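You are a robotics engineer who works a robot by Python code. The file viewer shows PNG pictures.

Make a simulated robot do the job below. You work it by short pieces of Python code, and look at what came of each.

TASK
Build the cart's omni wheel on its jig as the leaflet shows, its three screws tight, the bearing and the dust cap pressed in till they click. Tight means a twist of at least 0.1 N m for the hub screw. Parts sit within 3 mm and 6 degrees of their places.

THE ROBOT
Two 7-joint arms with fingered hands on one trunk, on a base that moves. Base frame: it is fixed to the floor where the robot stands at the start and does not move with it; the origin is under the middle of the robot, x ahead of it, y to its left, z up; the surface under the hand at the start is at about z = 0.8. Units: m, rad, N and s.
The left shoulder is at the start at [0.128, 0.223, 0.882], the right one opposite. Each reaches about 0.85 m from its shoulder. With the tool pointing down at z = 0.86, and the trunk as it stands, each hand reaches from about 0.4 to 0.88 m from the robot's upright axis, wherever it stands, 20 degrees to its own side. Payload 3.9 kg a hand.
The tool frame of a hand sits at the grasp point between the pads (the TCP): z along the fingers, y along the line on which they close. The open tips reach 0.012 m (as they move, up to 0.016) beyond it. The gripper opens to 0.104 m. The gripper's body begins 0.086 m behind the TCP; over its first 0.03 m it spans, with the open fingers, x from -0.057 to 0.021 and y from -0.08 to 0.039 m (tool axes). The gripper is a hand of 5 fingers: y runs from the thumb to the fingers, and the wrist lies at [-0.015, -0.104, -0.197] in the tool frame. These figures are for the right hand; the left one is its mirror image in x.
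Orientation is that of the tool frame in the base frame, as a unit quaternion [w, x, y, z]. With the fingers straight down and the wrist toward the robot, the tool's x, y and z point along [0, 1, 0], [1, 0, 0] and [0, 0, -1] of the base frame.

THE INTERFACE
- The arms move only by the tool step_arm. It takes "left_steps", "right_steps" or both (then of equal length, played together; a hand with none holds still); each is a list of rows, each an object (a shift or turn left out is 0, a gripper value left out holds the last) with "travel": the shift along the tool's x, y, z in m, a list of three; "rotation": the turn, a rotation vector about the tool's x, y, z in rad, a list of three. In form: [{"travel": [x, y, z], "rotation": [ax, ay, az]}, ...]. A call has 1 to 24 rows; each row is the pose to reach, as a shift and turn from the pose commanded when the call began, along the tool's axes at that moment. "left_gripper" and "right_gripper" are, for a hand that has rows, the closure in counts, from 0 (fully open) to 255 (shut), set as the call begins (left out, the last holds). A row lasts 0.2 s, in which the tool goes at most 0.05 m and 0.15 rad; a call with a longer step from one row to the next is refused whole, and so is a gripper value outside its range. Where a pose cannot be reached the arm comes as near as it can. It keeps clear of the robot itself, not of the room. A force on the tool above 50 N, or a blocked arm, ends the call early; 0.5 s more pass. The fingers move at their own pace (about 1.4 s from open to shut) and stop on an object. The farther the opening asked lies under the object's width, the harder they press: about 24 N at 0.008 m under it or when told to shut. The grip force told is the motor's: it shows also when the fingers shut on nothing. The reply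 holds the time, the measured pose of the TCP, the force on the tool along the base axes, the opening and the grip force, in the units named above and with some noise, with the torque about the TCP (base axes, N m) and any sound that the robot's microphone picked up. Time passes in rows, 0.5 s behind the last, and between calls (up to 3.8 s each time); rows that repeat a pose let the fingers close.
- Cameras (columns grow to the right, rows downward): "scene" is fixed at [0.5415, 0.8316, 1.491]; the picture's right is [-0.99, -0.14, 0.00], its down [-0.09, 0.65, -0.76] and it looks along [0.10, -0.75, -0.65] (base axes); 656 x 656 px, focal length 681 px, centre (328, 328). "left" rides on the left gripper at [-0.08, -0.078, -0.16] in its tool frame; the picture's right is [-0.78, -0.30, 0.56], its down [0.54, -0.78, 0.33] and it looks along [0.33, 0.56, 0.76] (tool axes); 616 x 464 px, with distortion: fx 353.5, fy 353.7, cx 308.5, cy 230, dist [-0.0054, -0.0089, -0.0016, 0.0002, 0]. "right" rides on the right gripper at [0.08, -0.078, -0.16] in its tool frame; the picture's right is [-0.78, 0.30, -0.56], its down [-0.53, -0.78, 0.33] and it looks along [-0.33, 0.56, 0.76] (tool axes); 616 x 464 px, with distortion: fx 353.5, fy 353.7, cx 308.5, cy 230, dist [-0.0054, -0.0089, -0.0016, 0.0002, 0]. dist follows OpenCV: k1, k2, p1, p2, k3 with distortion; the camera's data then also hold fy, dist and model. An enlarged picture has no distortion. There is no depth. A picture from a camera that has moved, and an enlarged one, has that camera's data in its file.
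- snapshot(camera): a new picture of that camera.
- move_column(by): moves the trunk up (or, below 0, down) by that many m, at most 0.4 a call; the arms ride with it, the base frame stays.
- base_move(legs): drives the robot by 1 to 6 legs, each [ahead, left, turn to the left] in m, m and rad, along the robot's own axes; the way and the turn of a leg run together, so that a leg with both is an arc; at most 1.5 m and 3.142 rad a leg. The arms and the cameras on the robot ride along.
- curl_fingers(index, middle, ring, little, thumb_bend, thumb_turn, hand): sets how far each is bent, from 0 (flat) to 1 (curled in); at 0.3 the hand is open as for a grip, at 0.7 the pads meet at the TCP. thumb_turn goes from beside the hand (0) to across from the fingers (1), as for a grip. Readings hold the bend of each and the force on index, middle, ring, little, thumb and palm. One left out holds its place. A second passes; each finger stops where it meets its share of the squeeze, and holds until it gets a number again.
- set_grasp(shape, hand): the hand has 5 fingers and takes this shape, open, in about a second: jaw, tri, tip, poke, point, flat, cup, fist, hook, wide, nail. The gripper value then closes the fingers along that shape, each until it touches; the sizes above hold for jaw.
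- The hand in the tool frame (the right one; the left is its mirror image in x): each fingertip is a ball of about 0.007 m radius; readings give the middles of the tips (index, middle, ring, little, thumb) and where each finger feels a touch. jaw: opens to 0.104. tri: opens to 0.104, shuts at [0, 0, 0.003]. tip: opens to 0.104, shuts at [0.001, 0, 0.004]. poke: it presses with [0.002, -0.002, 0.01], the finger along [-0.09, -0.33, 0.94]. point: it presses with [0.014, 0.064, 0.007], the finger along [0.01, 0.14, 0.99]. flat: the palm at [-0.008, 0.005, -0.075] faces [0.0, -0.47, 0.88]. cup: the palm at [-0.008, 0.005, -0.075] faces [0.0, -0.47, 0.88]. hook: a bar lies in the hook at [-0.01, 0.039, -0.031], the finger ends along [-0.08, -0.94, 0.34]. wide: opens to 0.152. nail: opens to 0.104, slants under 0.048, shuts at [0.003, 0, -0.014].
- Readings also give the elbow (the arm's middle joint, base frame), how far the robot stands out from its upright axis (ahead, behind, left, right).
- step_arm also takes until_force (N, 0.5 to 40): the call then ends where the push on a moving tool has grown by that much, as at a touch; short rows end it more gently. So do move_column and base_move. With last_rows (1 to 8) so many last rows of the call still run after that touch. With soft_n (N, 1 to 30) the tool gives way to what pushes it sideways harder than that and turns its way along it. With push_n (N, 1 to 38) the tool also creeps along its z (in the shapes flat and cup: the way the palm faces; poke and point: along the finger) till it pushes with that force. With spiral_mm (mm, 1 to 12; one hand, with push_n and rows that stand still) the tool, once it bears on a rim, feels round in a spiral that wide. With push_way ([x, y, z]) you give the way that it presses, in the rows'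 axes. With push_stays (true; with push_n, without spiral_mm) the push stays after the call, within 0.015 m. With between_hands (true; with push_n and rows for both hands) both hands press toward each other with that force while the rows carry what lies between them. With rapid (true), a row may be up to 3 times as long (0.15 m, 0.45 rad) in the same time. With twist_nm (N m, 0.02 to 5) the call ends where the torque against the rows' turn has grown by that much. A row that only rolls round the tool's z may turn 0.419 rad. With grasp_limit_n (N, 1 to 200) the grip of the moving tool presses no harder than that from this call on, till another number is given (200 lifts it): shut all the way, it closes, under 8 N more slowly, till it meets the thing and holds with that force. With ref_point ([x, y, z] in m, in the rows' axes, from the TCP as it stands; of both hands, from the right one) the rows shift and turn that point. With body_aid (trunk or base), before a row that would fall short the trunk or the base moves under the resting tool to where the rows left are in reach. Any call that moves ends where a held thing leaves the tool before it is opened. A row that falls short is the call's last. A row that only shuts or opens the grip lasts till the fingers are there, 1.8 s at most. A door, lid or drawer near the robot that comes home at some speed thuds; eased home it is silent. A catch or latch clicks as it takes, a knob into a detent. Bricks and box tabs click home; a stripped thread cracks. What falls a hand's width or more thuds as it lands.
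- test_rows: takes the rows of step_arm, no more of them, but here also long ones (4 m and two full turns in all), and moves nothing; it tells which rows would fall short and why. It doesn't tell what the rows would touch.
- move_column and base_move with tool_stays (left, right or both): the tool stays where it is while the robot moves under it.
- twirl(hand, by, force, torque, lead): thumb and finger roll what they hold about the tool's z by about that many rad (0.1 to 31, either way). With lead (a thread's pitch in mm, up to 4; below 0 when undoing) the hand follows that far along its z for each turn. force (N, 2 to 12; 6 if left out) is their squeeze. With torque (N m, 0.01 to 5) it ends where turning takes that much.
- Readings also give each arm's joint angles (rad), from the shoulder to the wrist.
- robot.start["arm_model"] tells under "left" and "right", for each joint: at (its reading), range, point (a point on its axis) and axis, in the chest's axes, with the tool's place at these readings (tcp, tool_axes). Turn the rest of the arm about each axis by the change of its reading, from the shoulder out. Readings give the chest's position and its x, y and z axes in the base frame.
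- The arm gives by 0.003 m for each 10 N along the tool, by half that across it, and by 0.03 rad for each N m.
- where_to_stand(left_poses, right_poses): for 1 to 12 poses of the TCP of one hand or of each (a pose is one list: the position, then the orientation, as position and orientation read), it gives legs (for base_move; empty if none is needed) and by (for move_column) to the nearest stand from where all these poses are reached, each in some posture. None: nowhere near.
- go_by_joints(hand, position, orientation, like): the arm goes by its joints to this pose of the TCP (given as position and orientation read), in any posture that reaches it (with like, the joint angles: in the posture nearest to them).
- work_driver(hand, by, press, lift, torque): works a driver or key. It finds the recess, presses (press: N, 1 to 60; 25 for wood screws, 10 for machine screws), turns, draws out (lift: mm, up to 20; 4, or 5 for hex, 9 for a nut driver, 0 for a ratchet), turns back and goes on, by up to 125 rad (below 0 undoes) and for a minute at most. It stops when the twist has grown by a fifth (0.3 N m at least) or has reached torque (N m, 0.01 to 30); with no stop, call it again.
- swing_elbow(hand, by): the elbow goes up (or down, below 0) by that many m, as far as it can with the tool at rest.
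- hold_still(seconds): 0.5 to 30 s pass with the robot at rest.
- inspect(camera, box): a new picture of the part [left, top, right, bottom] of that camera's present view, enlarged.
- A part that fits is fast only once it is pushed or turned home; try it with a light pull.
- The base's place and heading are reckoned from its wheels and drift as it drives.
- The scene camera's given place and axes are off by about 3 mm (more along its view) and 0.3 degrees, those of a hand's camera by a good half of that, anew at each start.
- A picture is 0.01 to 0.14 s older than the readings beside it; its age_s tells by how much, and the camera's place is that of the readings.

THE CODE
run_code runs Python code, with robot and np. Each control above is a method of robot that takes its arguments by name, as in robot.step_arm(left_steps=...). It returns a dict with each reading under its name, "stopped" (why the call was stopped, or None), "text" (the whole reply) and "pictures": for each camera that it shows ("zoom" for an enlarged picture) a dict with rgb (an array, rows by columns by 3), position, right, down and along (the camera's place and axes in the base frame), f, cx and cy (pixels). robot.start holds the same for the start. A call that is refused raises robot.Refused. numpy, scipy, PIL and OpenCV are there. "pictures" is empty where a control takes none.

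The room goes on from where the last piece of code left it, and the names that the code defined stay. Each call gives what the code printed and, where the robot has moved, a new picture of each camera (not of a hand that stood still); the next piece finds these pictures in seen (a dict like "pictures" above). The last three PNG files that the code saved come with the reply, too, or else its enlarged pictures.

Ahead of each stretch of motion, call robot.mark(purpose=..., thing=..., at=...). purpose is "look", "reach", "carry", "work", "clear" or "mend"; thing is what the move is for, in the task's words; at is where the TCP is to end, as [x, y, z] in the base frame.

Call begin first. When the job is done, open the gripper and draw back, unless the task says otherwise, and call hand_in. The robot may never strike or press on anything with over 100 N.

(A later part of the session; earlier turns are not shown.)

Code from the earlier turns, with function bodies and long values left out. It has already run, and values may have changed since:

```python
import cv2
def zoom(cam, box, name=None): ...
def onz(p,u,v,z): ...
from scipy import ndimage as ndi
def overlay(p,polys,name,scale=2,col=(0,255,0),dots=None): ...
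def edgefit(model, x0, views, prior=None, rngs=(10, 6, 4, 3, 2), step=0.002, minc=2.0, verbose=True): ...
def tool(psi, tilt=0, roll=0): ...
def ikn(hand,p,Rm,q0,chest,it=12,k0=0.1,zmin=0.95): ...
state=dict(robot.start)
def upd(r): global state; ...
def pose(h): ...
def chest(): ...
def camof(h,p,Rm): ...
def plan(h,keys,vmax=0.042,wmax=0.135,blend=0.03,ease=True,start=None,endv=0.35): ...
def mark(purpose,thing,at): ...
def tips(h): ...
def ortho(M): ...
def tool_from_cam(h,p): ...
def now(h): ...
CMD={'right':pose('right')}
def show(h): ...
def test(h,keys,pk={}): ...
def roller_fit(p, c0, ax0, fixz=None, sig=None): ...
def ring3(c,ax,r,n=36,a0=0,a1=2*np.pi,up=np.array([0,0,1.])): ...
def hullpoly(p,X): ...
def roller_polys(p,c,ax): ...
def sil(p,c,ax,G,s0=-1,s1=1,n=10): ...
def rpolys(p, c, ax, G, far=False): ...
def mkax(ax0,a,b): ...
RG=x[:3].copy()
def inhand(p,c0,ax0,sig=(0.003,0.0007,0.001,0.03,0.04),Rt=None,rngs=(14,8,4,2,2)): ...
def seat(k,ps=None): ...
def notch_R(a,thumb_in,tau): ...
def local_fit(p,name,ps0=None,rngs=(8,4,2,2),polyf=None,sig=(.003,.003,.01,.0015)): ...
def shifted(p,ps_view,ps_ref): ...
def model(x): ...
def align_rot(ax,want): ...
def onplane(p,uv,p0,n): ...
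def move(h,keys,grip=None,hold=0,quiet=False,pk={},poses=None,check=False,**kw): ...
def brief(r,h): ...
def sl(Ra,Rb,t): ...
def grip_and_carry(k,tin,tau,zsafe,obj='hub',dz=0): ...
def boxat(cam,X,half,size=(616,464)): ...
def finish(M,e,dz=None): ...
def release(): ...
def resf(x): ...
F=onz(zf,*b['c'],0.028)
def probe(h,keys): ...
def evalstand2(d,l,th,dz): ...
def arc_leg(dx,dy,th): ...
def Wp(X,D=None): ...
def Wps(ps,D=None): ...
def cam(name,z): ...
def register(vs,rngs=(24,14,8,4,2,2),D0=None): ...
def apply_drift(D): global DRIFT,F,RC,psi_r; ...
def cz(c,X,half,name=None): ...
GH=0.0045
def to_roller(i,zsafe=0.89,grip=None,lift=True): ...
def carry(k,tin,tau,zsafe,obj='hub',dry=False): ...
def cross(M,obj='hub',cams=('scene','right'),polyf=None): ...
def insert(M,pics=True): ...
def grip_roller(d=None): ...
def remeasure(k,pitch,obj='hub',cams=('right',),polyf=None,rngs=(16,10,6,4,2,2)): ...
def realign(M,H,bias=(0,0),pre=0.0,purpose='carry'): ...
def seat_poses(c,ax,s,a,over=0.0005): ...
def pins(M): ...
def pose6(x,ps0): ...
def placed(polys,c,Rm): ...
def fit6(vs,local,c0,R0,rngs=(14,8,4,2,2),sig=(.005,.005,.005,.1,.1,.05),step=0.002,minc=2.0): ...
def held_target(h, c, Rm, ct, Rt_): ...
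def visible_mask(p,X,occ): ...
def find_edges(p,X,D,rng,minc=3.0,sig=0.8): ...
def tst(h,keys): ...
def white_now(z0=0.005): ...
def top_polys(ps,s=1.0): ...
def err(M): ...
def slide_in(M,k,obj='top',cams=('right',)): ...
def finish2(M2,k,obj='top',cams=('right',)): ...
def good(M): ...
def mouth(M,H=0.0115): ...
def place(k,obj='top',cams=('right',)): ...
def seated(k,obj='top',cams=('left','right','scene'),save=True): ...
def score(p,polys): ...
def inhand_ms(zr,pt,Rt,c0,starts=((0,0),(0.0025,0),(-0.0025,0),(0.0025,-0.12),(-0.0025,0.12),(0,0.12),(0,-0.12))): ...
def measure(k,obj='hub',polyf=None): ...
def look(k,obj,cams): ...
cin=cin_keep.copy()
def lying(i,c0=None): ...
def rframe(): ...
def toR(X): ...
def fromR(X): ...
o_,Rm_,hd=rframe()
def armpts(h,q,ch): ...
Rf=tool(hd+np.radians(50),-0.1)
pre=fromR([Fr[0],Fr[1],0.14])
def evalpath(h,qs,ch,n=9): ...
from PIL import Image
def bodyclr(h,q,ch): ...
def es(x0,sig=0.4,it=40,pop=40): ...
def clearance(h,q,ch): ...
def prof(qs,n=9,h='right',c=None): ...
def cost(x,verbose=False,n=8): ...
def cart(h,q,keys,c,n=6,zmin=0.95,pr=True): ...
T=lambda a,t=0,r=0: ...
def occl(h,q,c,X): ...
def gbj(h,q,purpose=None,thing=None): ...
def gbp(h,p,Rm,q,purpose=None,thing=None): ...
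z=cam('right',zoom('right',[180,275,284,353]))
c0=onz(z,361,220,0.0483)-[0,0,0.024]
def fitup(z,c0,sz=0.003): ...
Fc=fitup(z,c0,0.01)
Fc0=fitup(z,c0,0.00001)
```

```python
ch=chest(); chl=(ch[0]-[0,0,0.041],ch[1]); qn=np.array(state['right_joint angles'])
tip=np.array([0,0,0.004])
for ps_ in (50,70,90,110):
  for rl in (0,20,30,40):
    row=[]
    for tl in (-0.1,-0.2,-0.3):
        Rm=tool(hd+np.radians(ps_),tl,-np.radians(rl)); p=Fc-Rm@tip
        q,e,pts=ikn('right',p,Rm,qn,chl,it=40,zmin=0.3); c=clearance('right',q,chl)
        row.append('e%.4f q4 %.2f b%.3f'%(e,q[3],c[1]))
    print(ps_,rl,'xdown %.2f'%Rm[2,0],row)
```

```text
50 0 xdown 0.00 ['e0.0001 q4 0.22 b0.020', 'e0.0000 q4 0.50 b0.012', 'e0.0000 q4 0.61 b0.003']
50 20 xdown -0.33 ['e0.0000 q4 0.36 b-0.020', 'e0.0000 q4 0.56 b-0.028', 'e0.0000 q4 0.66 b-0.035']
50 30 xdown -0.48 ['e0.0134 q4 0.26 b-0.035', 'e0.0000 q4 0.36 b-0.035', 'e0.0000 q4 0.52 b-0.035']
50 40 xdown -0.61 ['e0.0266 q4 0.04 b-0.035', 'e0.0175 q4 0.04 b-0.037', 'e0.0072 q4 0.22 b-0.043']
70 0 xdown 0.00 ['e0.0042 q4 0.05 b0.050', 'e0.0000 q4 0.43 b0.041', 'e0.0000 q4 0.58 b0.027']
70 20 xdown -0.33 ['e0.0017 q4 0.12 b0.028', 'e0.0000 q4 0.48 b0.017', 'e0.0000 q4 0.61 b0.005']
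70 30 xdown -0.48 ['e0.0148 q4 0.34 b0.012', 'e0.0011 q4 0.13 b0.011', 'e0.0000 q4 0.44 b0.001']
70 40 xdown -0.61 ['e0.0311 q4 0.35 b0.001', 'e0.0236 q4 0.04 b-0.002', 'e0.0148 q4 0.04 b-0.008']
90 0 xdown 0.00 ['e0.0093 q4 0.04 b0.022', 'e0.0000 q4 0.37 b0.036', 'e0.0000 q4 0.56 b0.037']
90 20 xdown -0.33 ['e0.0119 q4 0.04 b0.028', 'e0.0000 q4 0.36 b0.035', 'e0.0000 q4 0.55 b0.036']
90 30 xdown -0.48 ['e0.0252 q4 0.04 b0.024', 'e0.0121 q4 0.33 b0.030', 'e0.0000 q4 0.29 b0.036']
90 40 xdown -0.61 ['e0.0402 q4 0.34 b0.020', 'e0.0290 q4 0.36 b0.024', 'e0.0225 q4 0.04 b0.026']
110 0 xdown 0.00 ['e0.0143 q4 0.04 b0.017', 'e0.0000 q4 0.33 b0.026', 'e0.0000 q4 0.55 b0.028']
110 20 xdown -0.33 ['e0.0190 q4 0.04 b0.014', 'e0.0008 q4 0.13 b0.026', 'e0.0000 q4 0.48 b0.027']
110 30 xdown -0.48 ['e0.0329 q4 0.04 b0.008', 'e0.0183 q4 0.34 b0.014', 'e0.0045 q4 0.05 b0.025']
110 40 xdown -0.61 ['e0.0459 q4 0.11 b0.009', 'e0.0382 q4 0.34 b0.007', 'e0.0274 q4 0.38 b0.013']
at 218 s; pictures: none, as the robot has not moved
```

```python
mark('mend','dropped roller',pre-[0,0,0.041])
r=upd(robot.move_column(by=-0.041)); print(r['text'])
for h in('left','right'): CMD[h]=pose(h)
ch=chest(); qn=np.array(state['right_joint angles'])
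for ps_,rl,tl in[(85,20,-0.15),(85,20,-0.22),(80,25,-0.2),(85,30,-0.2),(85,30,-0.3)]:
    Rm=tool(hd+np.radians(ps_),tl,-np.radians(rl)); p=Fc-Rm@tip
    q,e,pts=ikn('right',p,Rm,qn,ch,it=40,zmin=0.3); c=clearance('right',q,ch); print(ps_,rl,tl,round(e,4),q.round(2),round(c[1],3),tst('right',[(p+[0,0,0.04],Rm),(p,Rm)]))
```

```text
clock: 219.7
left_position: [0.9323, 0.4397, 0.9163]
left_orientation: [0.038, 0.81, 0.584, 0.029]
left_ft_force: [-0.6, 0.2, 0.9]
left_torque: [-0.03, 0.01, 0.0]
left_grip_width: 0.043
left_finger_force: 0.1
left_shape: tri
left_bend: [0.53, 0.54, 0.95, 0.96, 0.52, 1.0]
left_finger forces: [0.0, 0.0, 0.1, 0.0, 0.0, 0.1]
left_fingertips: [[-0.009, 0.0271, 0.0039], [0.0096, 0.0291, 0.0035], [0.0247, -0.0071, -0.055], [0.0366, -0.0089, -0.0622], [-0.0007, -0.0293, 0.0033]]
left_joint angles: [2.213, 1.056, -0.771, 1.494, 1.248, -1.775, 0.288]
left_elbow: [0.6727, 0.6135, 0.8668]
right_position: [0.2934, -0.1133, 0.0992]
right_orientation: [-0.033, 0.49, 0.87, -0.043]
right_ft_force: [-0.4, 0.0, 0.0]
right_torque: [-0.03, 0.01, -0.01]
right_grip_width: 0.102
right_finger_force: 0.1
right_shape: tri
right_bend: [0.31, 0.3, 0.95, 0.96, 0.3, 0.97]
right_finger forces: [0.1, 0.0, 0.1, 0.0, 0.1, 0.1]
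right_fingertips: [[0.0089, 0.0575, 0.0032], [-0.0089, 0.0594, 0.0038], [-0.0248, -0.0075, -0.0554], [-0.0359, -0.0075, -0.0607], [-0.0001, -0.0606, 0.0023]]
right_joint angles: [0.175, 0.763, -0.876, 1.168, -0.199, 0.176, 0.461]
right_elbow: [0.1403, -0.197, 0.5948]
the left forearm leant on something, up to 71 N
trunk travel left (down, up): [-0.004, 0.387]
robot x, y, heading: [0.2066, 0.2413, -0.327]
stands out: [0.684, 0.466, 0.573, 0.515]
chest position: [0.3179, 0.2039, 0.8508]
chest axes: [[0.8183, -0.278, -0.5031], [0.3218, 0.9468, 0.0003], [0.4763, -0.1622, 0.8642]]
stops so far: 1
stopped: the arm was blocked (left forearm on something outside, left, 0.80 m up); the commanded pose is now the measured one
85 20 -0.15 0.0 [ 0.31  0.41 -0.67  0.52 -0.52  0.56 -0.29] 0.038 every row is in reach
85 20 -0.22 0.0 [ 0.27  0.43 -0.67  0.64 -0.55  0.42 -0.27] 0.039 every row is in reach
80 25 -0.2 0.0 [ 0.24  0.35 -0.45  0.55 -0.53  0.53 -0.44] 0.04 every row is in reach
85 30 -0.2 0.0 [ 0.29  0.3  -0.38  0.38 -0.55  0.68 -0.65] 0.038 every row is in reach
85 30 -0.3 0.0 [ 0.2   0.29 -0.32  0.57 -0.61  0.5  -0.65] 0.034 every row is in reach
at 220 s; pictures: scene, right, left
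```

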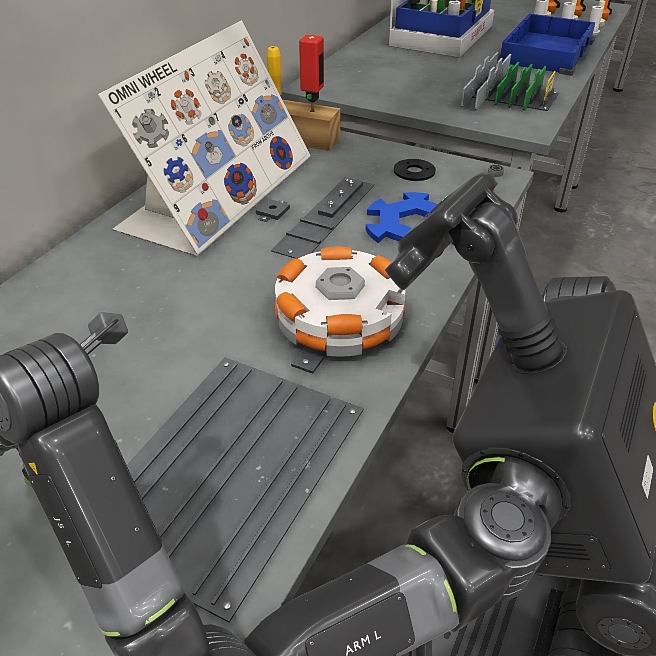

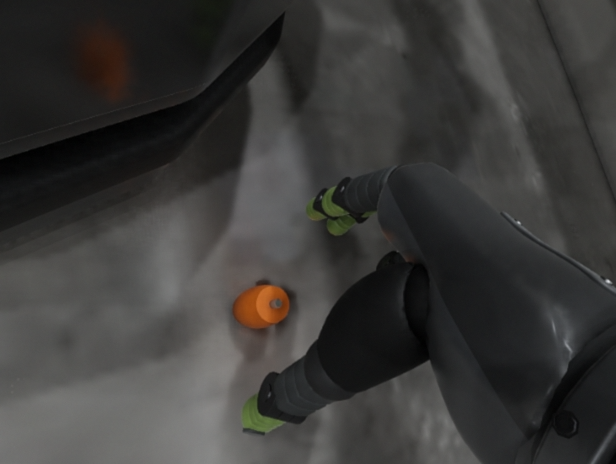

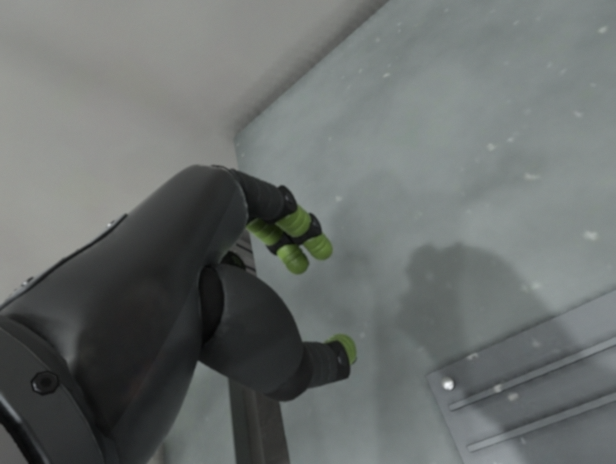

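```python
mark('mend','left elbow off the bench',pose('left')[0])
r=upd(robot.swing_elbow(hand='left',by=0.08)); brief(r,'left'); print(state['left_elbow'],toR(state['left_elbow']),state['left_joint angles'],state['trunk travel left (down, up)'],state['chest position'])
for h in('left','right'): CMD[h]=pose(h)
z=cam('right',zoom('right',[210,268,314,346])); z['orange']=1
Fc2=fitup(z,Fc0,0.0005); print(Fc2,Fc0)
```

```text
t=221.5 stop= p=[0.9324 0.4408 0.9143] F=[-0.3, 0.0, -1.1] T=[0.02, 0.02, -0.02] w=0.043 gf=0.1 ff=[0.1, 0.0, 0.1, 0.0, 0.0, 0.1]
   | the left forearm leant on something, up to 13 N
   | stops so far: 1
[0.6125, 0.6449, 0.9423] [0.2558 0.5121 0.9423] [2.969, 1.148, -1.857, 1.494, 1.632, -1.41, 0.337] [-0.004, 0.387] [0.3198, 0.204, 0.8501]
n [100] rms 0.2571730328507548
[ 0.3009 -0.1159  0.0241] [ 0.3011 -0.1155  0.0243]
at 222 s; pictures: scene, a.png
```

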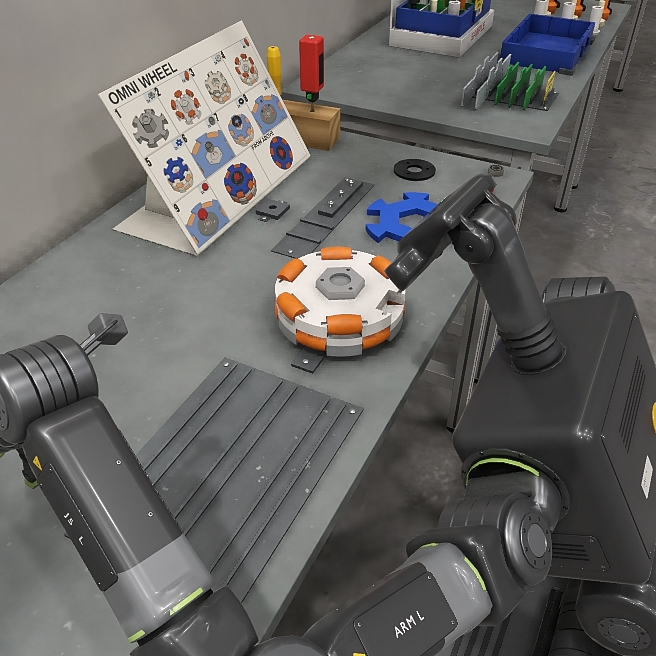

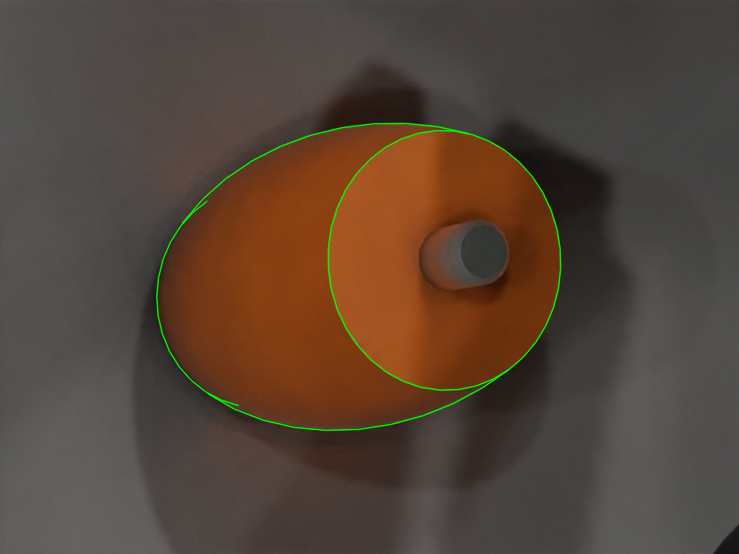

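```python
Fc=(Fc0+Fc2)/2; Rg=tool(hd+np.radians(85),-0.14,-np.radians(24)); pg=Fc-[0,0,0.0005]-Rg@np.array([0,-0.0005,0.004])
p0,R0=CMD['right']
keys=[(pg+[0,0,0.058],sl(R0,Rg,0.9)),(pg+[0,0,0.035],Rg),(pg+[0,0,0.010],Rg)]
ps=plan('right',keys,start=CMD['right'],vmax=0.02,wmax=0.13,blend=0.008)+[(pg+[0,0,0.004],Rg),(pg,Rg)]
print(len(ps))
mark('mend','dropped roller',pg)
r=move('right',None,poses=ps,grip=125,check=True); show('right'); print(state['right_fingertips'],state['right_joint angles'],state['left_elbow'],state['trunk travel left (down, up)'])
z=cz('right',Fc,70,'b.png'); z['orange']=1
Fc3=fitup(z,Fc,0.0005); pt,Rt=now('right'); print(Fc3,Rt.T@(Fc3-pt)*1000)
```

```text
12
t=224.9 stop= p=[ 0.3034 -0.114   0.0278] F=[-0.1, 0.3, 0.1] T=[-0.01, 0.01, -0.03] w=0.0529 gf=0.1 ff=[0.0, 0.0, 0.0, 0.0, 0.1, 0.0]
   | stops so far: 1
now [ 0.3014 -0.1135  0.0283] off cmd mm [1.5 0.6 1.1] mrad [ 2.5  1.1 -4.5]
[[0.0095, 0.0322, 0.0033], [-0.0084, 0.0324, 0.0049], [-0.0248, -0.0079, -0.0559], [-0.0365, -0.0079, -0.062], [0.0004, -0.0345, 0.0024]] [0.298, 0.37, -0.532, 0.461, -0.552, 0.648, -0.41] [0.6134, 0.6477, 0.9431] [-0.004, 0.387]
n [87] rms 0.266638774475598
[ 0.3005 -0.1147  0.0243] [ 2.027  -0.9329  3.6462]
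at 225 s; pictures: scene, right, b.png, a.png
```

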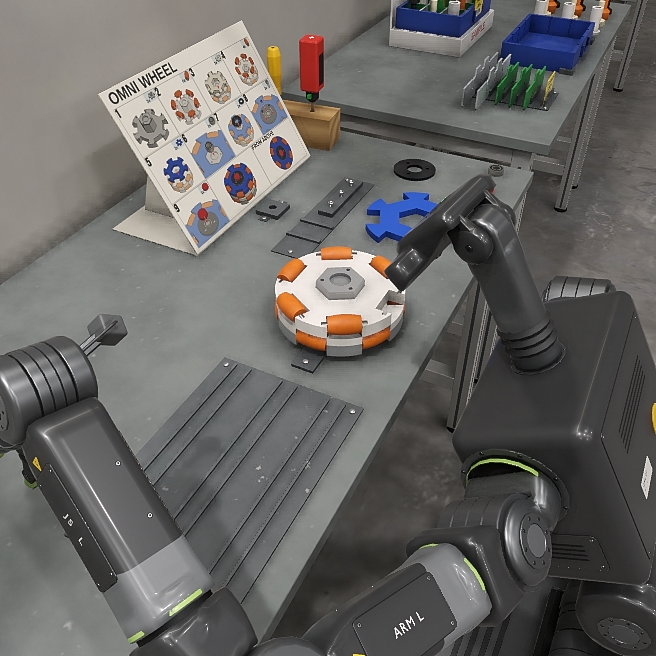

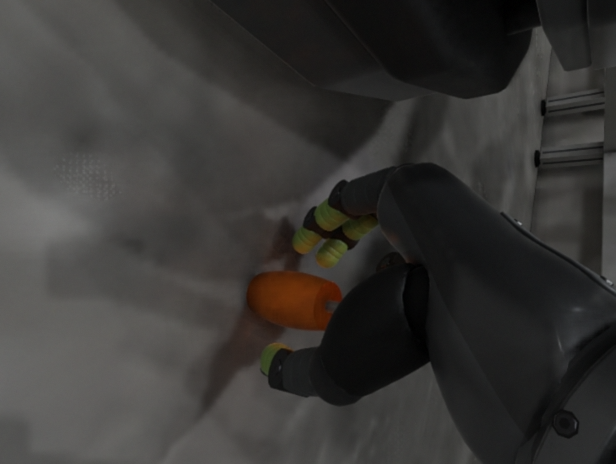

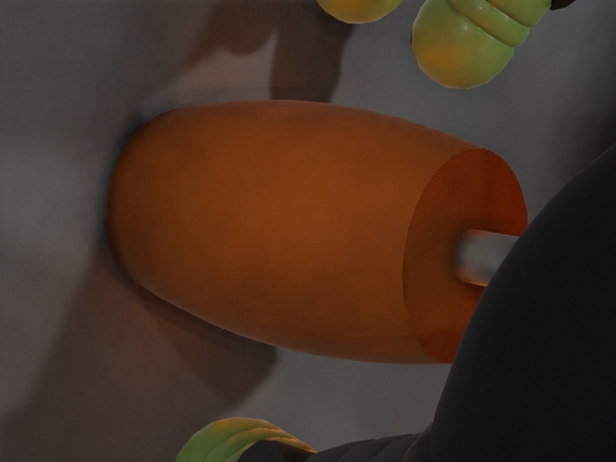

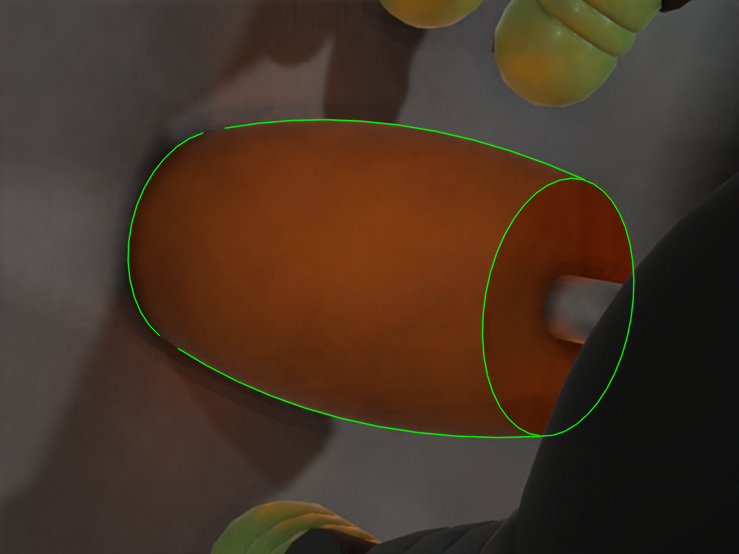

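```python
p0,R0=CMD['right']; t=p0+R0@np.array([0.0015,0,0])
mark('mend','dropped roller',t)
r=move('right',None,poses=[(t,R0)],hold=4,grip=255,grasp_limit_n=14); print(state['right_fingertips'])
assert 0.02<state['right_grip_width']<0.033
def inhand(h,d0,a0,name='a.png'):
    pt,Rt=now(h); z=cz(h,pt+Rt@d0,70); z['orange']=1; c0=pt+Rt@d0; ax=Rt@a0
    def mk(x):
        e1=np.cross(ax,Rt[:,1]); e1/=np.linalg.norm(e1); e2=np.cross(ax,e1); a=ax+x[3]*e1+x[4]*e2; a/=np.linalg.norm(a); c=c0+x[:3]
        return c,a*np.sign(a@(c-z['position']))
    x=edgefit(lambda x:[(dict(z),rpolys(z,*mk(x),RG,False))],np.zeros(5),[z],prior=lambda x:x/np.array([.002,.002,.002,.2,.2]),rngs=(24,14,8,4,2),step=0.001,minc=1.5)
    c,a=mk(x); overlay(z,rpolys(z,c,a,RG,True),name,1.2); d=Rt.T@(c-pt); at=Rt.T@a; print('in tool',d*1000,at,'world',c,a); return d,at
dH,aH=inhand('right',np.array([0.0005,-0.001,0.004]),R0.T@[0,0,-1.],'b.png')
mark('mend','dropped roller',t+[0,0,0.04])
r=move('right',None,poses=[(t+[0,0,z_],R0) for z_ in(0.006,0.018,0.032,0.04)]); print(state['right_fingertips'])
dH,aH=inhand('right',dH,aH)
```

```text
t=226.4 stop= p=[ 0.3004 -0.1148  0.0273] F=[0.2, -0.3, -0.4] T=[-0.02, 0.03, 0.0] w=0.0217 gf=7.1 ff=[0.2, 1.1, 0.1, 0.0, 1.2, 0.0]
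   | right_mean force: [-0.06, 0.27, 0.35]
   | right_touch: [-, [-0.005, 0.01, 0.0027], -, -, [0.0009, -0.0171, 0.0012]]
   | stops so far: 1
[[0.0077, 0.0196, 0.0037], [-0.0089, 0.0148, 0.005], [-0.0249, -0.0081, -0.0553], [-0.0365, -0.0079, -0.062], [0.0008, -0.023, 0.0033]]
n [50] rms 0.5287561348774387
in tool [-0.6848  0.5483  0.9171] [0.4017 0.1384 0.9052] world [ 0.3014 -0.1136  0.0269] [ 0.  0. -1.]
t=227.7 stop= p=[ 0.2998 -0.1146  0.0672] F=[0.8, -0.6, -0.9] T=[-0.01, 0.03, 0.02] w=0.0215 gf=12.4 ff=[7.2, 4.6, 0.0, 0.1, 11.4, 0.0]
   | right_touch: [[0.0077, 0.0132, 0.0047], [-0.0059, 0.0097, 0.003], -, -, [0.0002, -0.0147, 0.0018]]
   | stops so far: 1
[[0.009, 0.0169, 0.0041], [-0.0087, 0.014, 0.0029], [-0.0257, -0.0064, -0.0633], [-0.0359, -0.0057, -0.07], [-0.0006, -0.0194, 0.0025]]
n [36] rms 0.665465896650088
in tool [-1.9818  1.4845 -3.1213] [0.4004 0.1378 0.9059] world [ 0.3007 -0.1125  0.0706] [-0.  0. -1.]
at 228 s; pictures: scene, right, b.png, a.png
```

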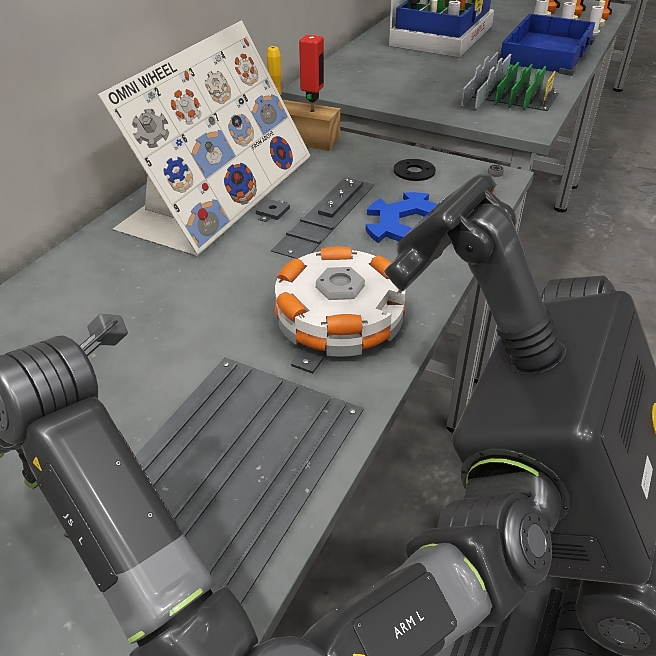

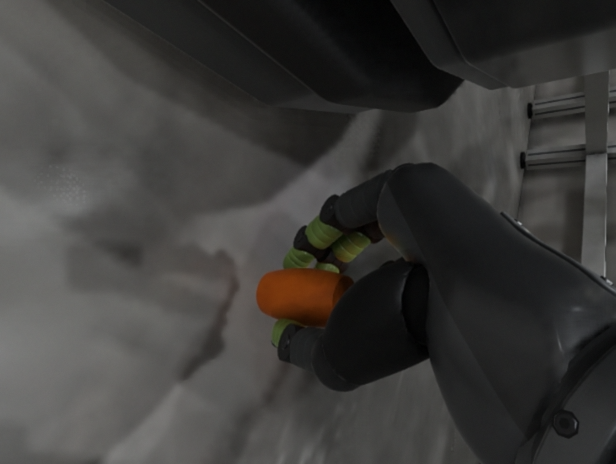

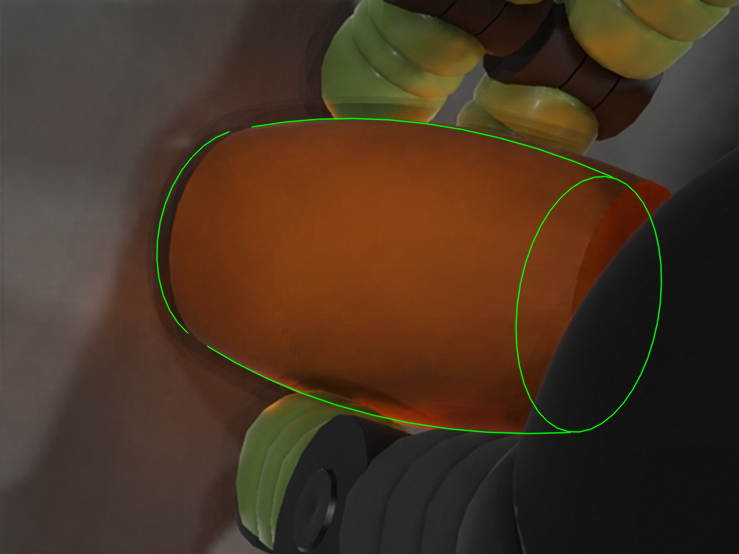

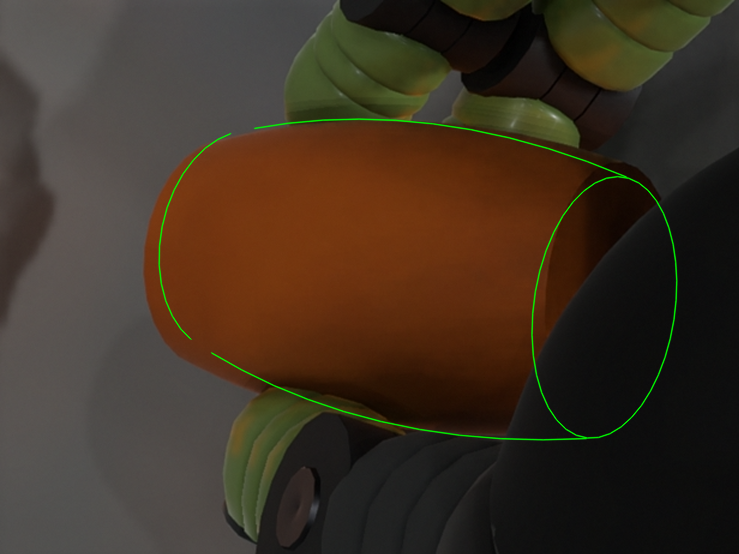

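```python
def rp2(p,c,ax,G=RG):
    d=p['position']-c; d=d-ax*(d@ax); d/=np.linalg.norm(d)
    return sil(p,c,ax,G,-0.97,0.9)+[ring3(c-ax*G[0]/2,ax,G[2],40,up=d),ring3(c+ax*G[0]/2,ax,G[2],14,0.2,np.pi-0.2,up=d)]
def inhand(h,d0,a0,name='a.png',others=()):
    pt,Rt=now(h); c0=pt+Rt@d0; vs=[dict(cz(h,c0,70),orange=1)]+[dict(cz(o,c0,45),orange=1) for o in others]; ax=Rt@a0
    e1=np.cross(ax,Rt[:,1]); e1/=np.linalg.norm(e1); e2=np.cross(ax,e1)
    def mk(x):
        a=ax+x[3]*e1+x[4]*e2; return c0+x[:3],a/np.linalg.norm(a)
    def model(x):
        c,a=mk(x); return [(dict(v),rp2(v,c,a*np.sign(a@(c-v['position'])))) for v in vs]
    x=edgefit(model,np.zeros(5),vs,prior=lambda x:x/np.array([.002,.002,.002,.2,.2]),rngs=(24,14,8,4,2),step=0.001,minc=1.5)
    for (p,pl),n in zip(model(x),[name,'b.png','c.png']): overlay(p,pl,n,1.2)
    c,a=mk(x); d=Rt.T@(c-pt); at=Rt.T@a; print('in tool',d*1000,at,'world',c,a); return d,at
dH,aH=inhand('right',np.array([0.0,-0.001,0.002]),np.array([0.55,0.05,0.83]))
```

```text
n [76] rms 0.475451526714213
in tool [-0.2869  0.0155 -5.2466] [0.4247 0.063  0.9031] world [ 0.2979 -0.1127  0.0721] [-0.0519 -0.0592 -0.9969]
at 228 s; pictures: a.png
```

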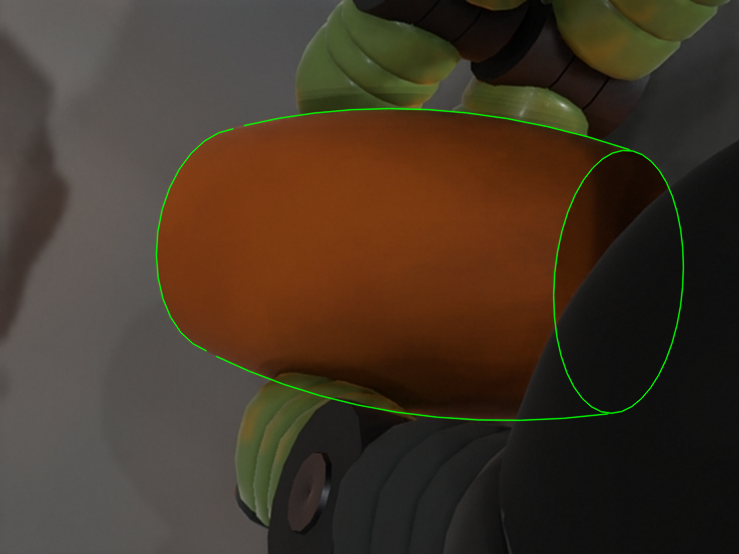

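```python
pt,Rt=now('right'); v=dict(cz('right',pt,70),orange=1); best=[]
for ang in (20,35,50,65):
  for dz in (-0.003,0.003):
    ax=Rt@np.array([np.sin(np.radians(ang)),0.03,np.cos(np.radians(ang))]); c0=pt+Rt@np.array([0,0,dz]); e1=np.cross(ax,Rt[:,1]); e1/=np.linalg.norm(e1); e2=np.cross(ax,e1)
    def mk(x):
        a=ax+x[3]*e1+x[4]*e2; return c0+x[:3],a/np.linalg.norm(a)
    def model(x):
        c,a=mk(x); return [(dict(v),rp2(v,c,a*np.sign(a@(c-v['position']))))]
    x=edgefit(model,np.zeros(5),[v],prior=lambda x:x/np.array([.003,.003,.003,.3,.3]),rngs=(30,20,14,8,4,2),step=0.001,minc=1.0,verbose=False)
    c,a=mk(x); s_=score(*model(x)[0]); print(ang,dz,(Rt.T@(c-pt)*1000).round(1),(Rt.T@a).round(2),s_); best.append((s_,Rt.T@(c-pt),Rt.T@a,model(x)[0]))
best.sort(key=lambda b:-b[0]); overlay(*best[0][3],'a.png',1.2); dH,aH=best[0][1:3]
Image.fromarray(np.clip(v['rgb']*2.2,0,255).astype(np.uint8)).save('b.png')
```

```text
20 -0.003 [-0.2 -0.1 -5.6] [0.42 0.07 0.9 ] 74
20 0.003 [-0.2 -0.1 -5.5] [0.42 0.06 0.9 ] 74
35 -0.003 [-0.2 -0.1 -5.6] [0.42 0.07 0.9 ] 74
35 0.003 [-0.2 -0.1 -5.5] [0.42 0.06 0.9 ] 74
50 -0.003 [-0.8  0.1 -5.6] [0.48 0.04 0.88] 59
50 0.003 [-2.2  5.  11.4] [ 0.82 -0.04  0.57] 23
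65 -0.003 [  3.7  -2.5 -12.4] [ 0.9  -0.18  0.39] 18
65 0.003 [1.8 1.4 7.7] [0.89 0.17 0.42] 18
at 228 s; pictures: a.png, b.png
```

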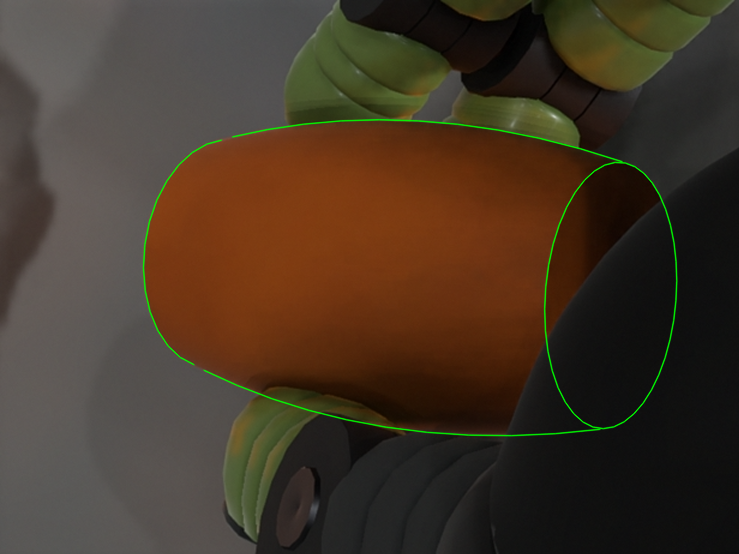

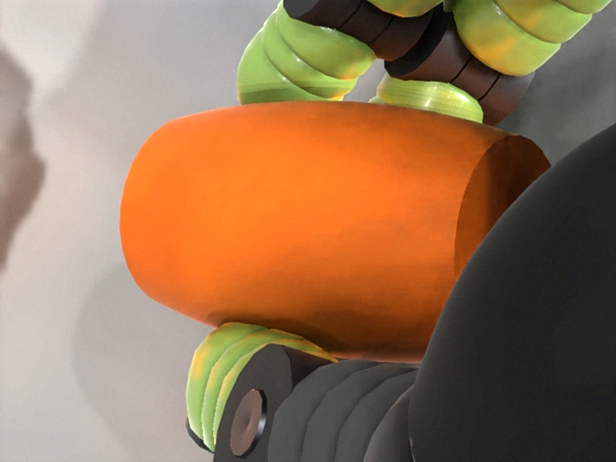

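```python
mark('mend','dropped roller',pose('right')[0]+[0,0,0.16])
r=upd(robot.move_column(by=0.16)); brief(r,'right')
for h in('left','right'): CMD[h]=pose(h)
for k in['left_position','left_elbow','left_joint angles','right_joint angles','right_elbow','chest position','chest axes','trunk travel left (down, up)','right_touch']: print(k,state[k])
print(toR(state['chest position']))
```

```text
t=228.8 stop=the held thing left the tool; the commanded pose is now the  p=[ 0.3097 -0.116   0.1016] F=[-0.3, 1.0, 0.8] T=[-0.04, 0.08, -0.03] w=0.008 gf=14.3 ff=[0.0, 0.0, 0.0, 0.1, 0.1, 0.1]
   | right hand out of reach, approached as far as the arm can: row 1
   | stops so far: 1
   | the right hand was carried 0.011 m aside
left_position [0.9319, 0.4419, 0.9536]
left_elbow [0.6017, 0.6444, 0.9872]
left_joint angles [2.892, 1.121, -1.868, 1.456, 1.634, -1.386, 0.325]
right_joint angles [0.108, 0.527, -0.604, 0.869, -0.557, 0.445, -0.236]
right_elbow [0.1347, -0.133, 0.5912]
chest position [0.3046, 0.2101, 0.8845]
chest axes [[0.8465, -0.2889, -0.4471], [0.3223, 0.9466, -0.0014], [0.4237, -0.1429, 0.8945]]
trunk travel left (down, up) [-0.032, 0.359]
right_touch [[0.0077, 0.0132, 0.0047], [-0.0059, 0.0097, 0.003], None, None, [0.0002, -0.0147, 0.0018]]
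[0.1027 0.0019 0.8845]
at 229 s; pictures: scene, right, left
```

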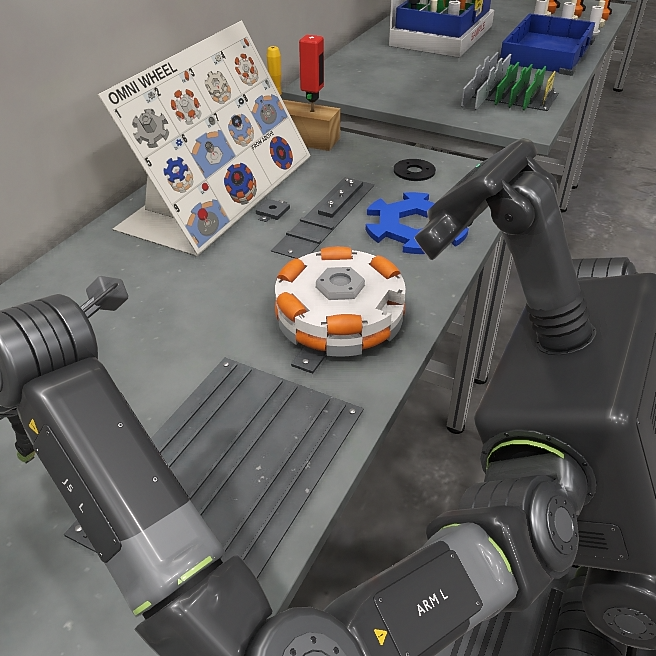

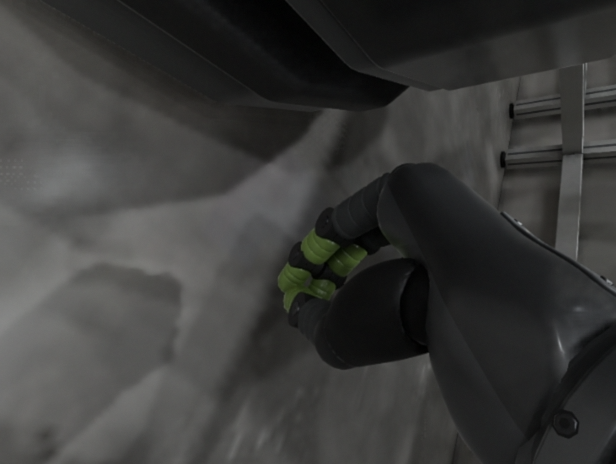

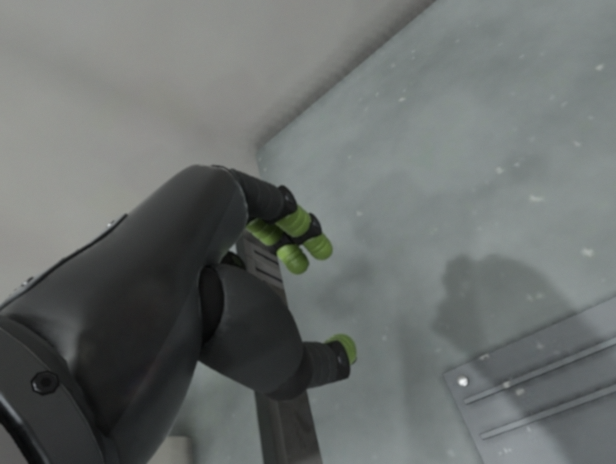

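```python
print(r['text'])
def orange(p):
    a=p['rgb'].astype(float); R_,G_,B_=a[...,0],a[...,1],a[...,2]
    m=(R_>1.5*G_)&(G_>1.25*B_)&(R_>35); l,n=ndi.label(m)
    return [(int((l==i).sum()),np.round(ndi.center_of_mass(l==i)[::-1])) for i in range(1,n+1) if (l==i).sum()>3]
pr=robot.snapshot(camera='right')['pictures']['right']; print(orange(pr)); Image.fromarray(cv2.resize(np.clip(pr['rgb']*2.0,0,255).astype(np.uint8),None,fx=1.6,fy=1.6)).save('a.png')
z=zoom('scene',[330,400,586,656],'b.png'); print(orange(z))
z=zoom('scene',[480,60,656,300],'c.png'); print(orange(z))
```

```text
clock: 228.8
left_position: [0.9319, 0.4419, 0.9536]
left_orientation: [0.04, 0.81, 0.585, 0.031]
left_ft_force: [1.1, -0.3, -0.4]
left_torque: [0.01, 0.04, -0.02]
left_grip_width: 0.043
left_finger_force: 0.2
left_shape: tri
left_bend: [0.53, 0.54, 0.95, 0.96, 0.52, 1.0]
left_finger forces: [0.1, 0.0, 0.0, 0.1, 0.0, 0.1]
left_fingertips: [[-0.009, 0.0271, 0.0039], [0.0096, 0.0291, 0.0035], [0.0247, -0.0071, -0.055], [0.0366, -0.0089, -0.0622], [-0.0007, -0.0293, 0.0033]]
left_joint angles: [2.892, 1.121, -1.868, 1.456, 1.634, -1.386, 0.325]
left_elbow: [0.6017, 0.6444, 0.9872]
right_position: [0.3097, -0.116, 0.1016]
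right_orientation: [0.194, 0.189, 0.956, -0.111]
right_ft_force: [-0.3, 1.0, 0.8]
right_torque: [-0.04, 0.08, -0.03]
right_grip_width: 0.008
right_finger_force: 14.3
right_shape: tri
right_bend: [0.71, 0.72, 1.0, 1.0, 0.67, 1.0]
right_finger forces: [0.0, 0.0, 0.0, 0.1, 0.1, 0.1]
right_fingertips: [[0.0085, 0.0059, 0.0025], [-0.0094, 0.0029, 0.0001], [-0.024, -0.0051, -0.0652], [-0.0372, -0.0054, -0.07], [0.0009, -0.0025, -0.0014]]
right_joint angles: [0.108, 0.527, -0.604, 0.869, -0.557, 0.445, -0.236]
right_elbow: [0.1347, -0.133, 0.5912]
right hand out of reach, approached as far as the arm can: row 1
trunk travel left (down, up): [-0.032, 0.359]
robot x, y, heading: [0.2067, 0.2413, -0.327]
stands out: [0.682, 0.46, 0.577, 0.453]
chest position: [0.3046, 0.2101, 0.8845]
chest axes: [[0.8465, -0.2889, -0.4471], [0.3223, 0.9466, -0.0014], [0.4237, -0.1429, 0.8945]]
stops so far: 1
stopped: the held thing left the tool; the commanded pose is now the measured one
the right hand was carried 0.011 m aside
[]
[(57, array([  4., 546.])), (4, array([124., 604.]))]
[]
at 230 s; pictures: a.png, b.png, c.png
```

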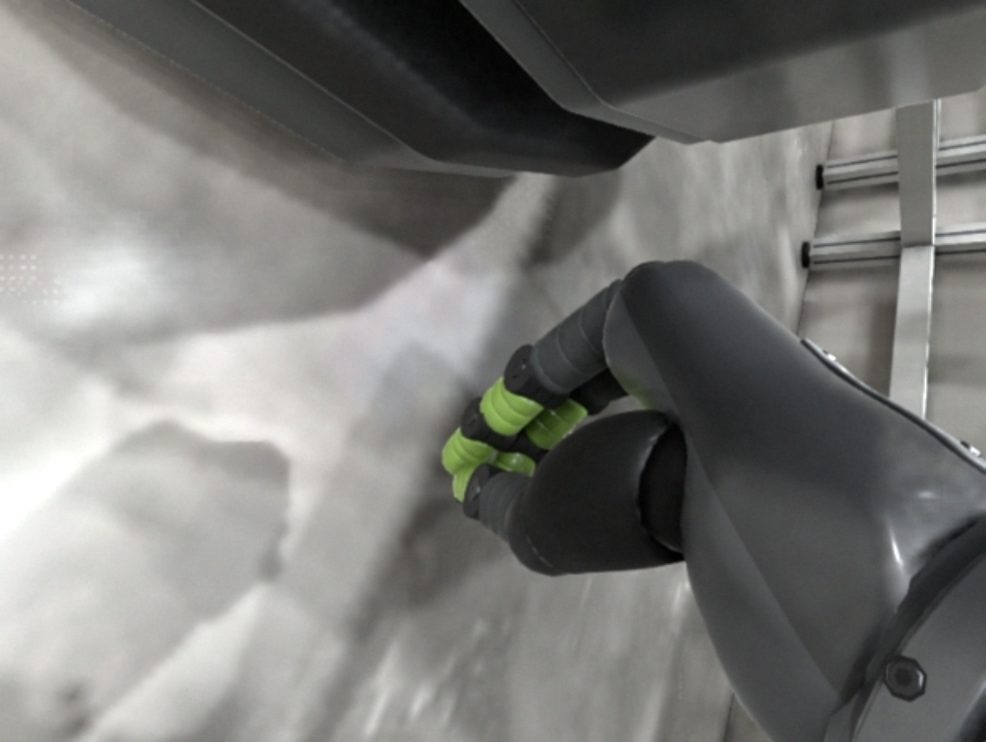

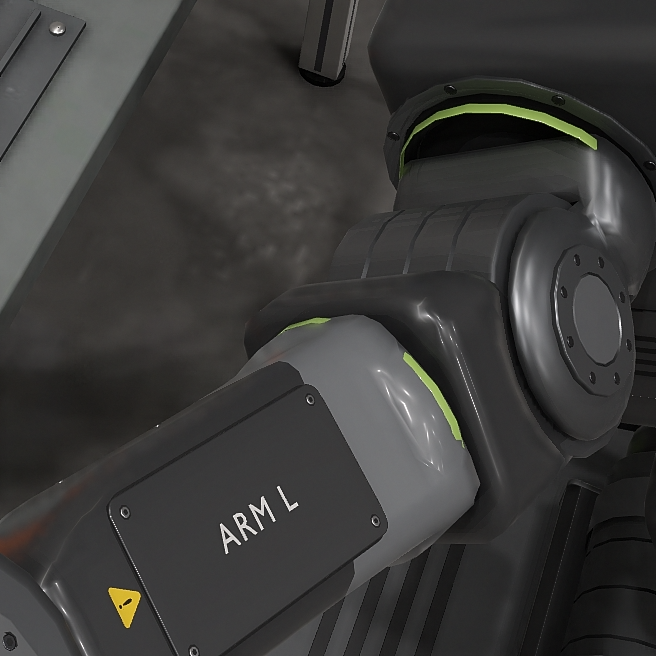

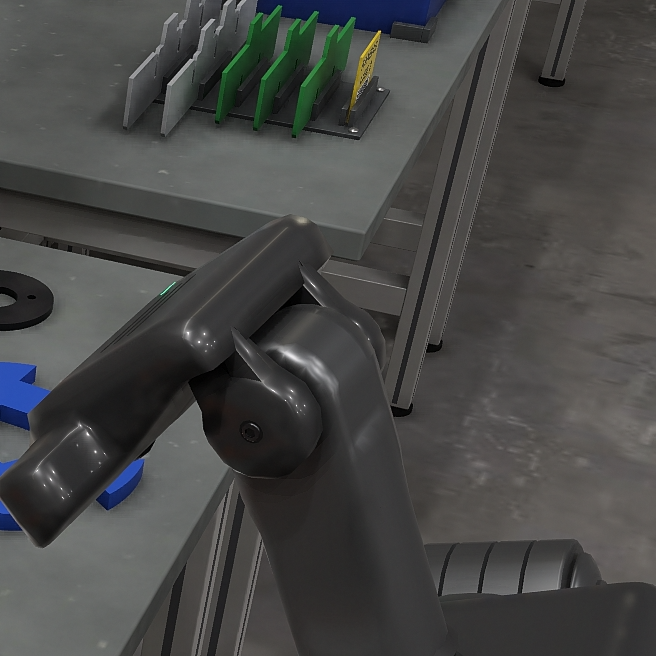

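```python
hm=np.zeros((464,616),np.uint8); cv2.fillPoly(hm,[np.array([(305,205),(395,165),(440,165),(616,280),(616,464),(470,464),(425,360),(260,435),(240,410),(310,350),(340,290),(385,255),(330,235)])],1)
def cover(p,Rm,G):
    c=camof('right',p,Rm); d=G-c['position']; zc=d@c['along']; u=c['cx']+c['f']*(d@c['right'])/zc; v=c['cy']+c['f']*(d@c['down'])/zc
    ok=(zc>0)&(u>=0)&(u<615)&(v>=0)&(v<463); ok[ok]=hm[v[ok].astype(int),u[ok].astype(int)]==0
    return ok
xs=np.arange(1.1,-0.61,-0.1); ys=np.arange(0.5,-1.41,-0.05); G=fromR(np.array([[x,y,0.015] for x in xs for y in ys]))
def showcov(L):
    M=np.full(len(G),'.'); 
    for i,(p,Rm) in reversed(list(enumerate(L))): M[cover(p,Rm,G)]=str(i)
    Gr=toR(G); M[np.hypot(Gr[:,0],Gr[:,1])<0.26]='#'; M[np.hypot(Gr[:,0]-0.2,Gr[:,1]+0.3)<0.03]='X'
    for x,row in zip(xs,M.reshape(len(xs),-1)): print('%5.1f'%x,' '.join(row))
showcov([pose('right'),(fromR((0.17,-0.42,0.28)),T(5,0.2)),(fromR((0.15,-0.48,0.3)),T(-70,0.2))])
```

```text
1.1 0 0 0 . . . . . . . . . . 1 1 1 1 1 1 1 1 1 1 1 1 1 1 . . . . . . . . . . . .
  1.0 0 0 0 0 . . . . . . . . 1 1 1 1 1 1 1 1 1 1 1 1 1 . . . . . . . . . . . . . .
  0.9 0 0 0 0 0 . . . . . . . 1 1 1 1 0 0 1 1 1 1 1 1 . . . . . . . . . . . . . . .
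  0.8 0 0 0 0 0 0 . . . . . 1 1 1 1 1 0 0 1 1 1 1 1 . . . . . . . . . . . . . . . .
  0.7 0 0 0 0 0 0 0 . . . . 1 1 1 1 0 0 0 1 1 1 1 . . . . . . . . . . . 2 2 2 2 2 2
  0.6 0 0 0 0 0 0 0 0 . . . 1 1 1 1 1 0 0 1 1 1 . . 2 2 2 2 2 2 2 2 2 2 2 2 2 2 2 2
  0.5 0 0 0 0 0 0 0 0 0 . 1 1 1 1 1 1 1 0 1 1 1 1 1 2 2 2 2 2 2 2 2 2 2 2 2 2 2 2 2
  0.4 . . . 0 0 0 0 0 0 0 0 . 1 1 0 1 1 1 0 1 1 1 1 2 2 2 2 1 2 2 2 2 2 2 2 2 2 2 2
  0.3 . . . . . . . 0 0 0 0 0 0 0 1 0 0 0 0 1 1 1 2 2 1 1 1 1 1 1 2 2 2 2 2 2 2 2 2
  0.2 . . . . . . . # # # # # # # 0 0 X 0 0 1 1 2 1 1 2 2 2 2 2 2 2 2 2 2 2 2 2 2 2
  0.1 . . . . . . # # # # # # # # # 0 0 1 1 2 2 2 2 2 2 2 2 2 2 . . . . . . . 2 2 2
 -0.0 . . . . . # # # # # # # # # # # . . . . . 2 . . . . . . . 2 . . . . . . . . .
 -0.1 . . . . . . # # # # # # # # # . . . . . . . 2 2 2 . . . . . . . . . . . . . .
 -0.2 . . . . . . . # # # # # # # . . . . . . . . . . 2 2 2 2 . . . . . . . . . . .
 -0.3 . . . . . . . . . . . . . . . . . . . . . . . . . 2 2 . . . . . . . . . . . .
 -0.4 . . . . . . . . . . . . . . . . . . . . . . . . . . . . . . . . . . . . . . .
 -0.5 . . . . . . . . . . . . . . . . . . . . . . . . . . . . . . . . . . . . . . .
 -0.6 . . . . . . . . . . . . . . . . . . . . . . . . . . . . . . . . . . . . . . .
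at 230 s; pictures: none, as the robot has not moved
```

```python
pl=fromR((0.17,-0.42,0.26)); Rl=T(5,0.2); CMD['right']=pose('right'); p0,R0=CMD['right']
mark('mend','look for the dropped roller',pl)
r=move('right',[(pl,Rl)],grip=60,check=True); print(state['right_joint angles'],toR(state['right_elbow']))
pr=robot.snapshot(camera='right')['pictures']['right']; print(orange(pr)); Image.fromarray(cv2.resize(np.clip(pr['rgb']*1.7,0,255).astype(np.uint8),None,fx=1.6,fy=1.6)).save('a.png')
```

```text
t=233.4 stop= p=[ 0.232  -0.2133  0.2604] F=[-0.2, -0.1, 0.2] T=[0.0, 0.01, 0.03] w=0.0794 gf=0.1 ff=[0.0, 0.0, 0.0, 0.0, 0.0, 0.0]
   | stops so far: 1
[-0.557, 0.593, 0.024, 1.417, 0.194, 0.443, 0.344] [-0.0829 -0.4107  0.7083]
[]
at 233 s; pictures: scene, right, a.png
```

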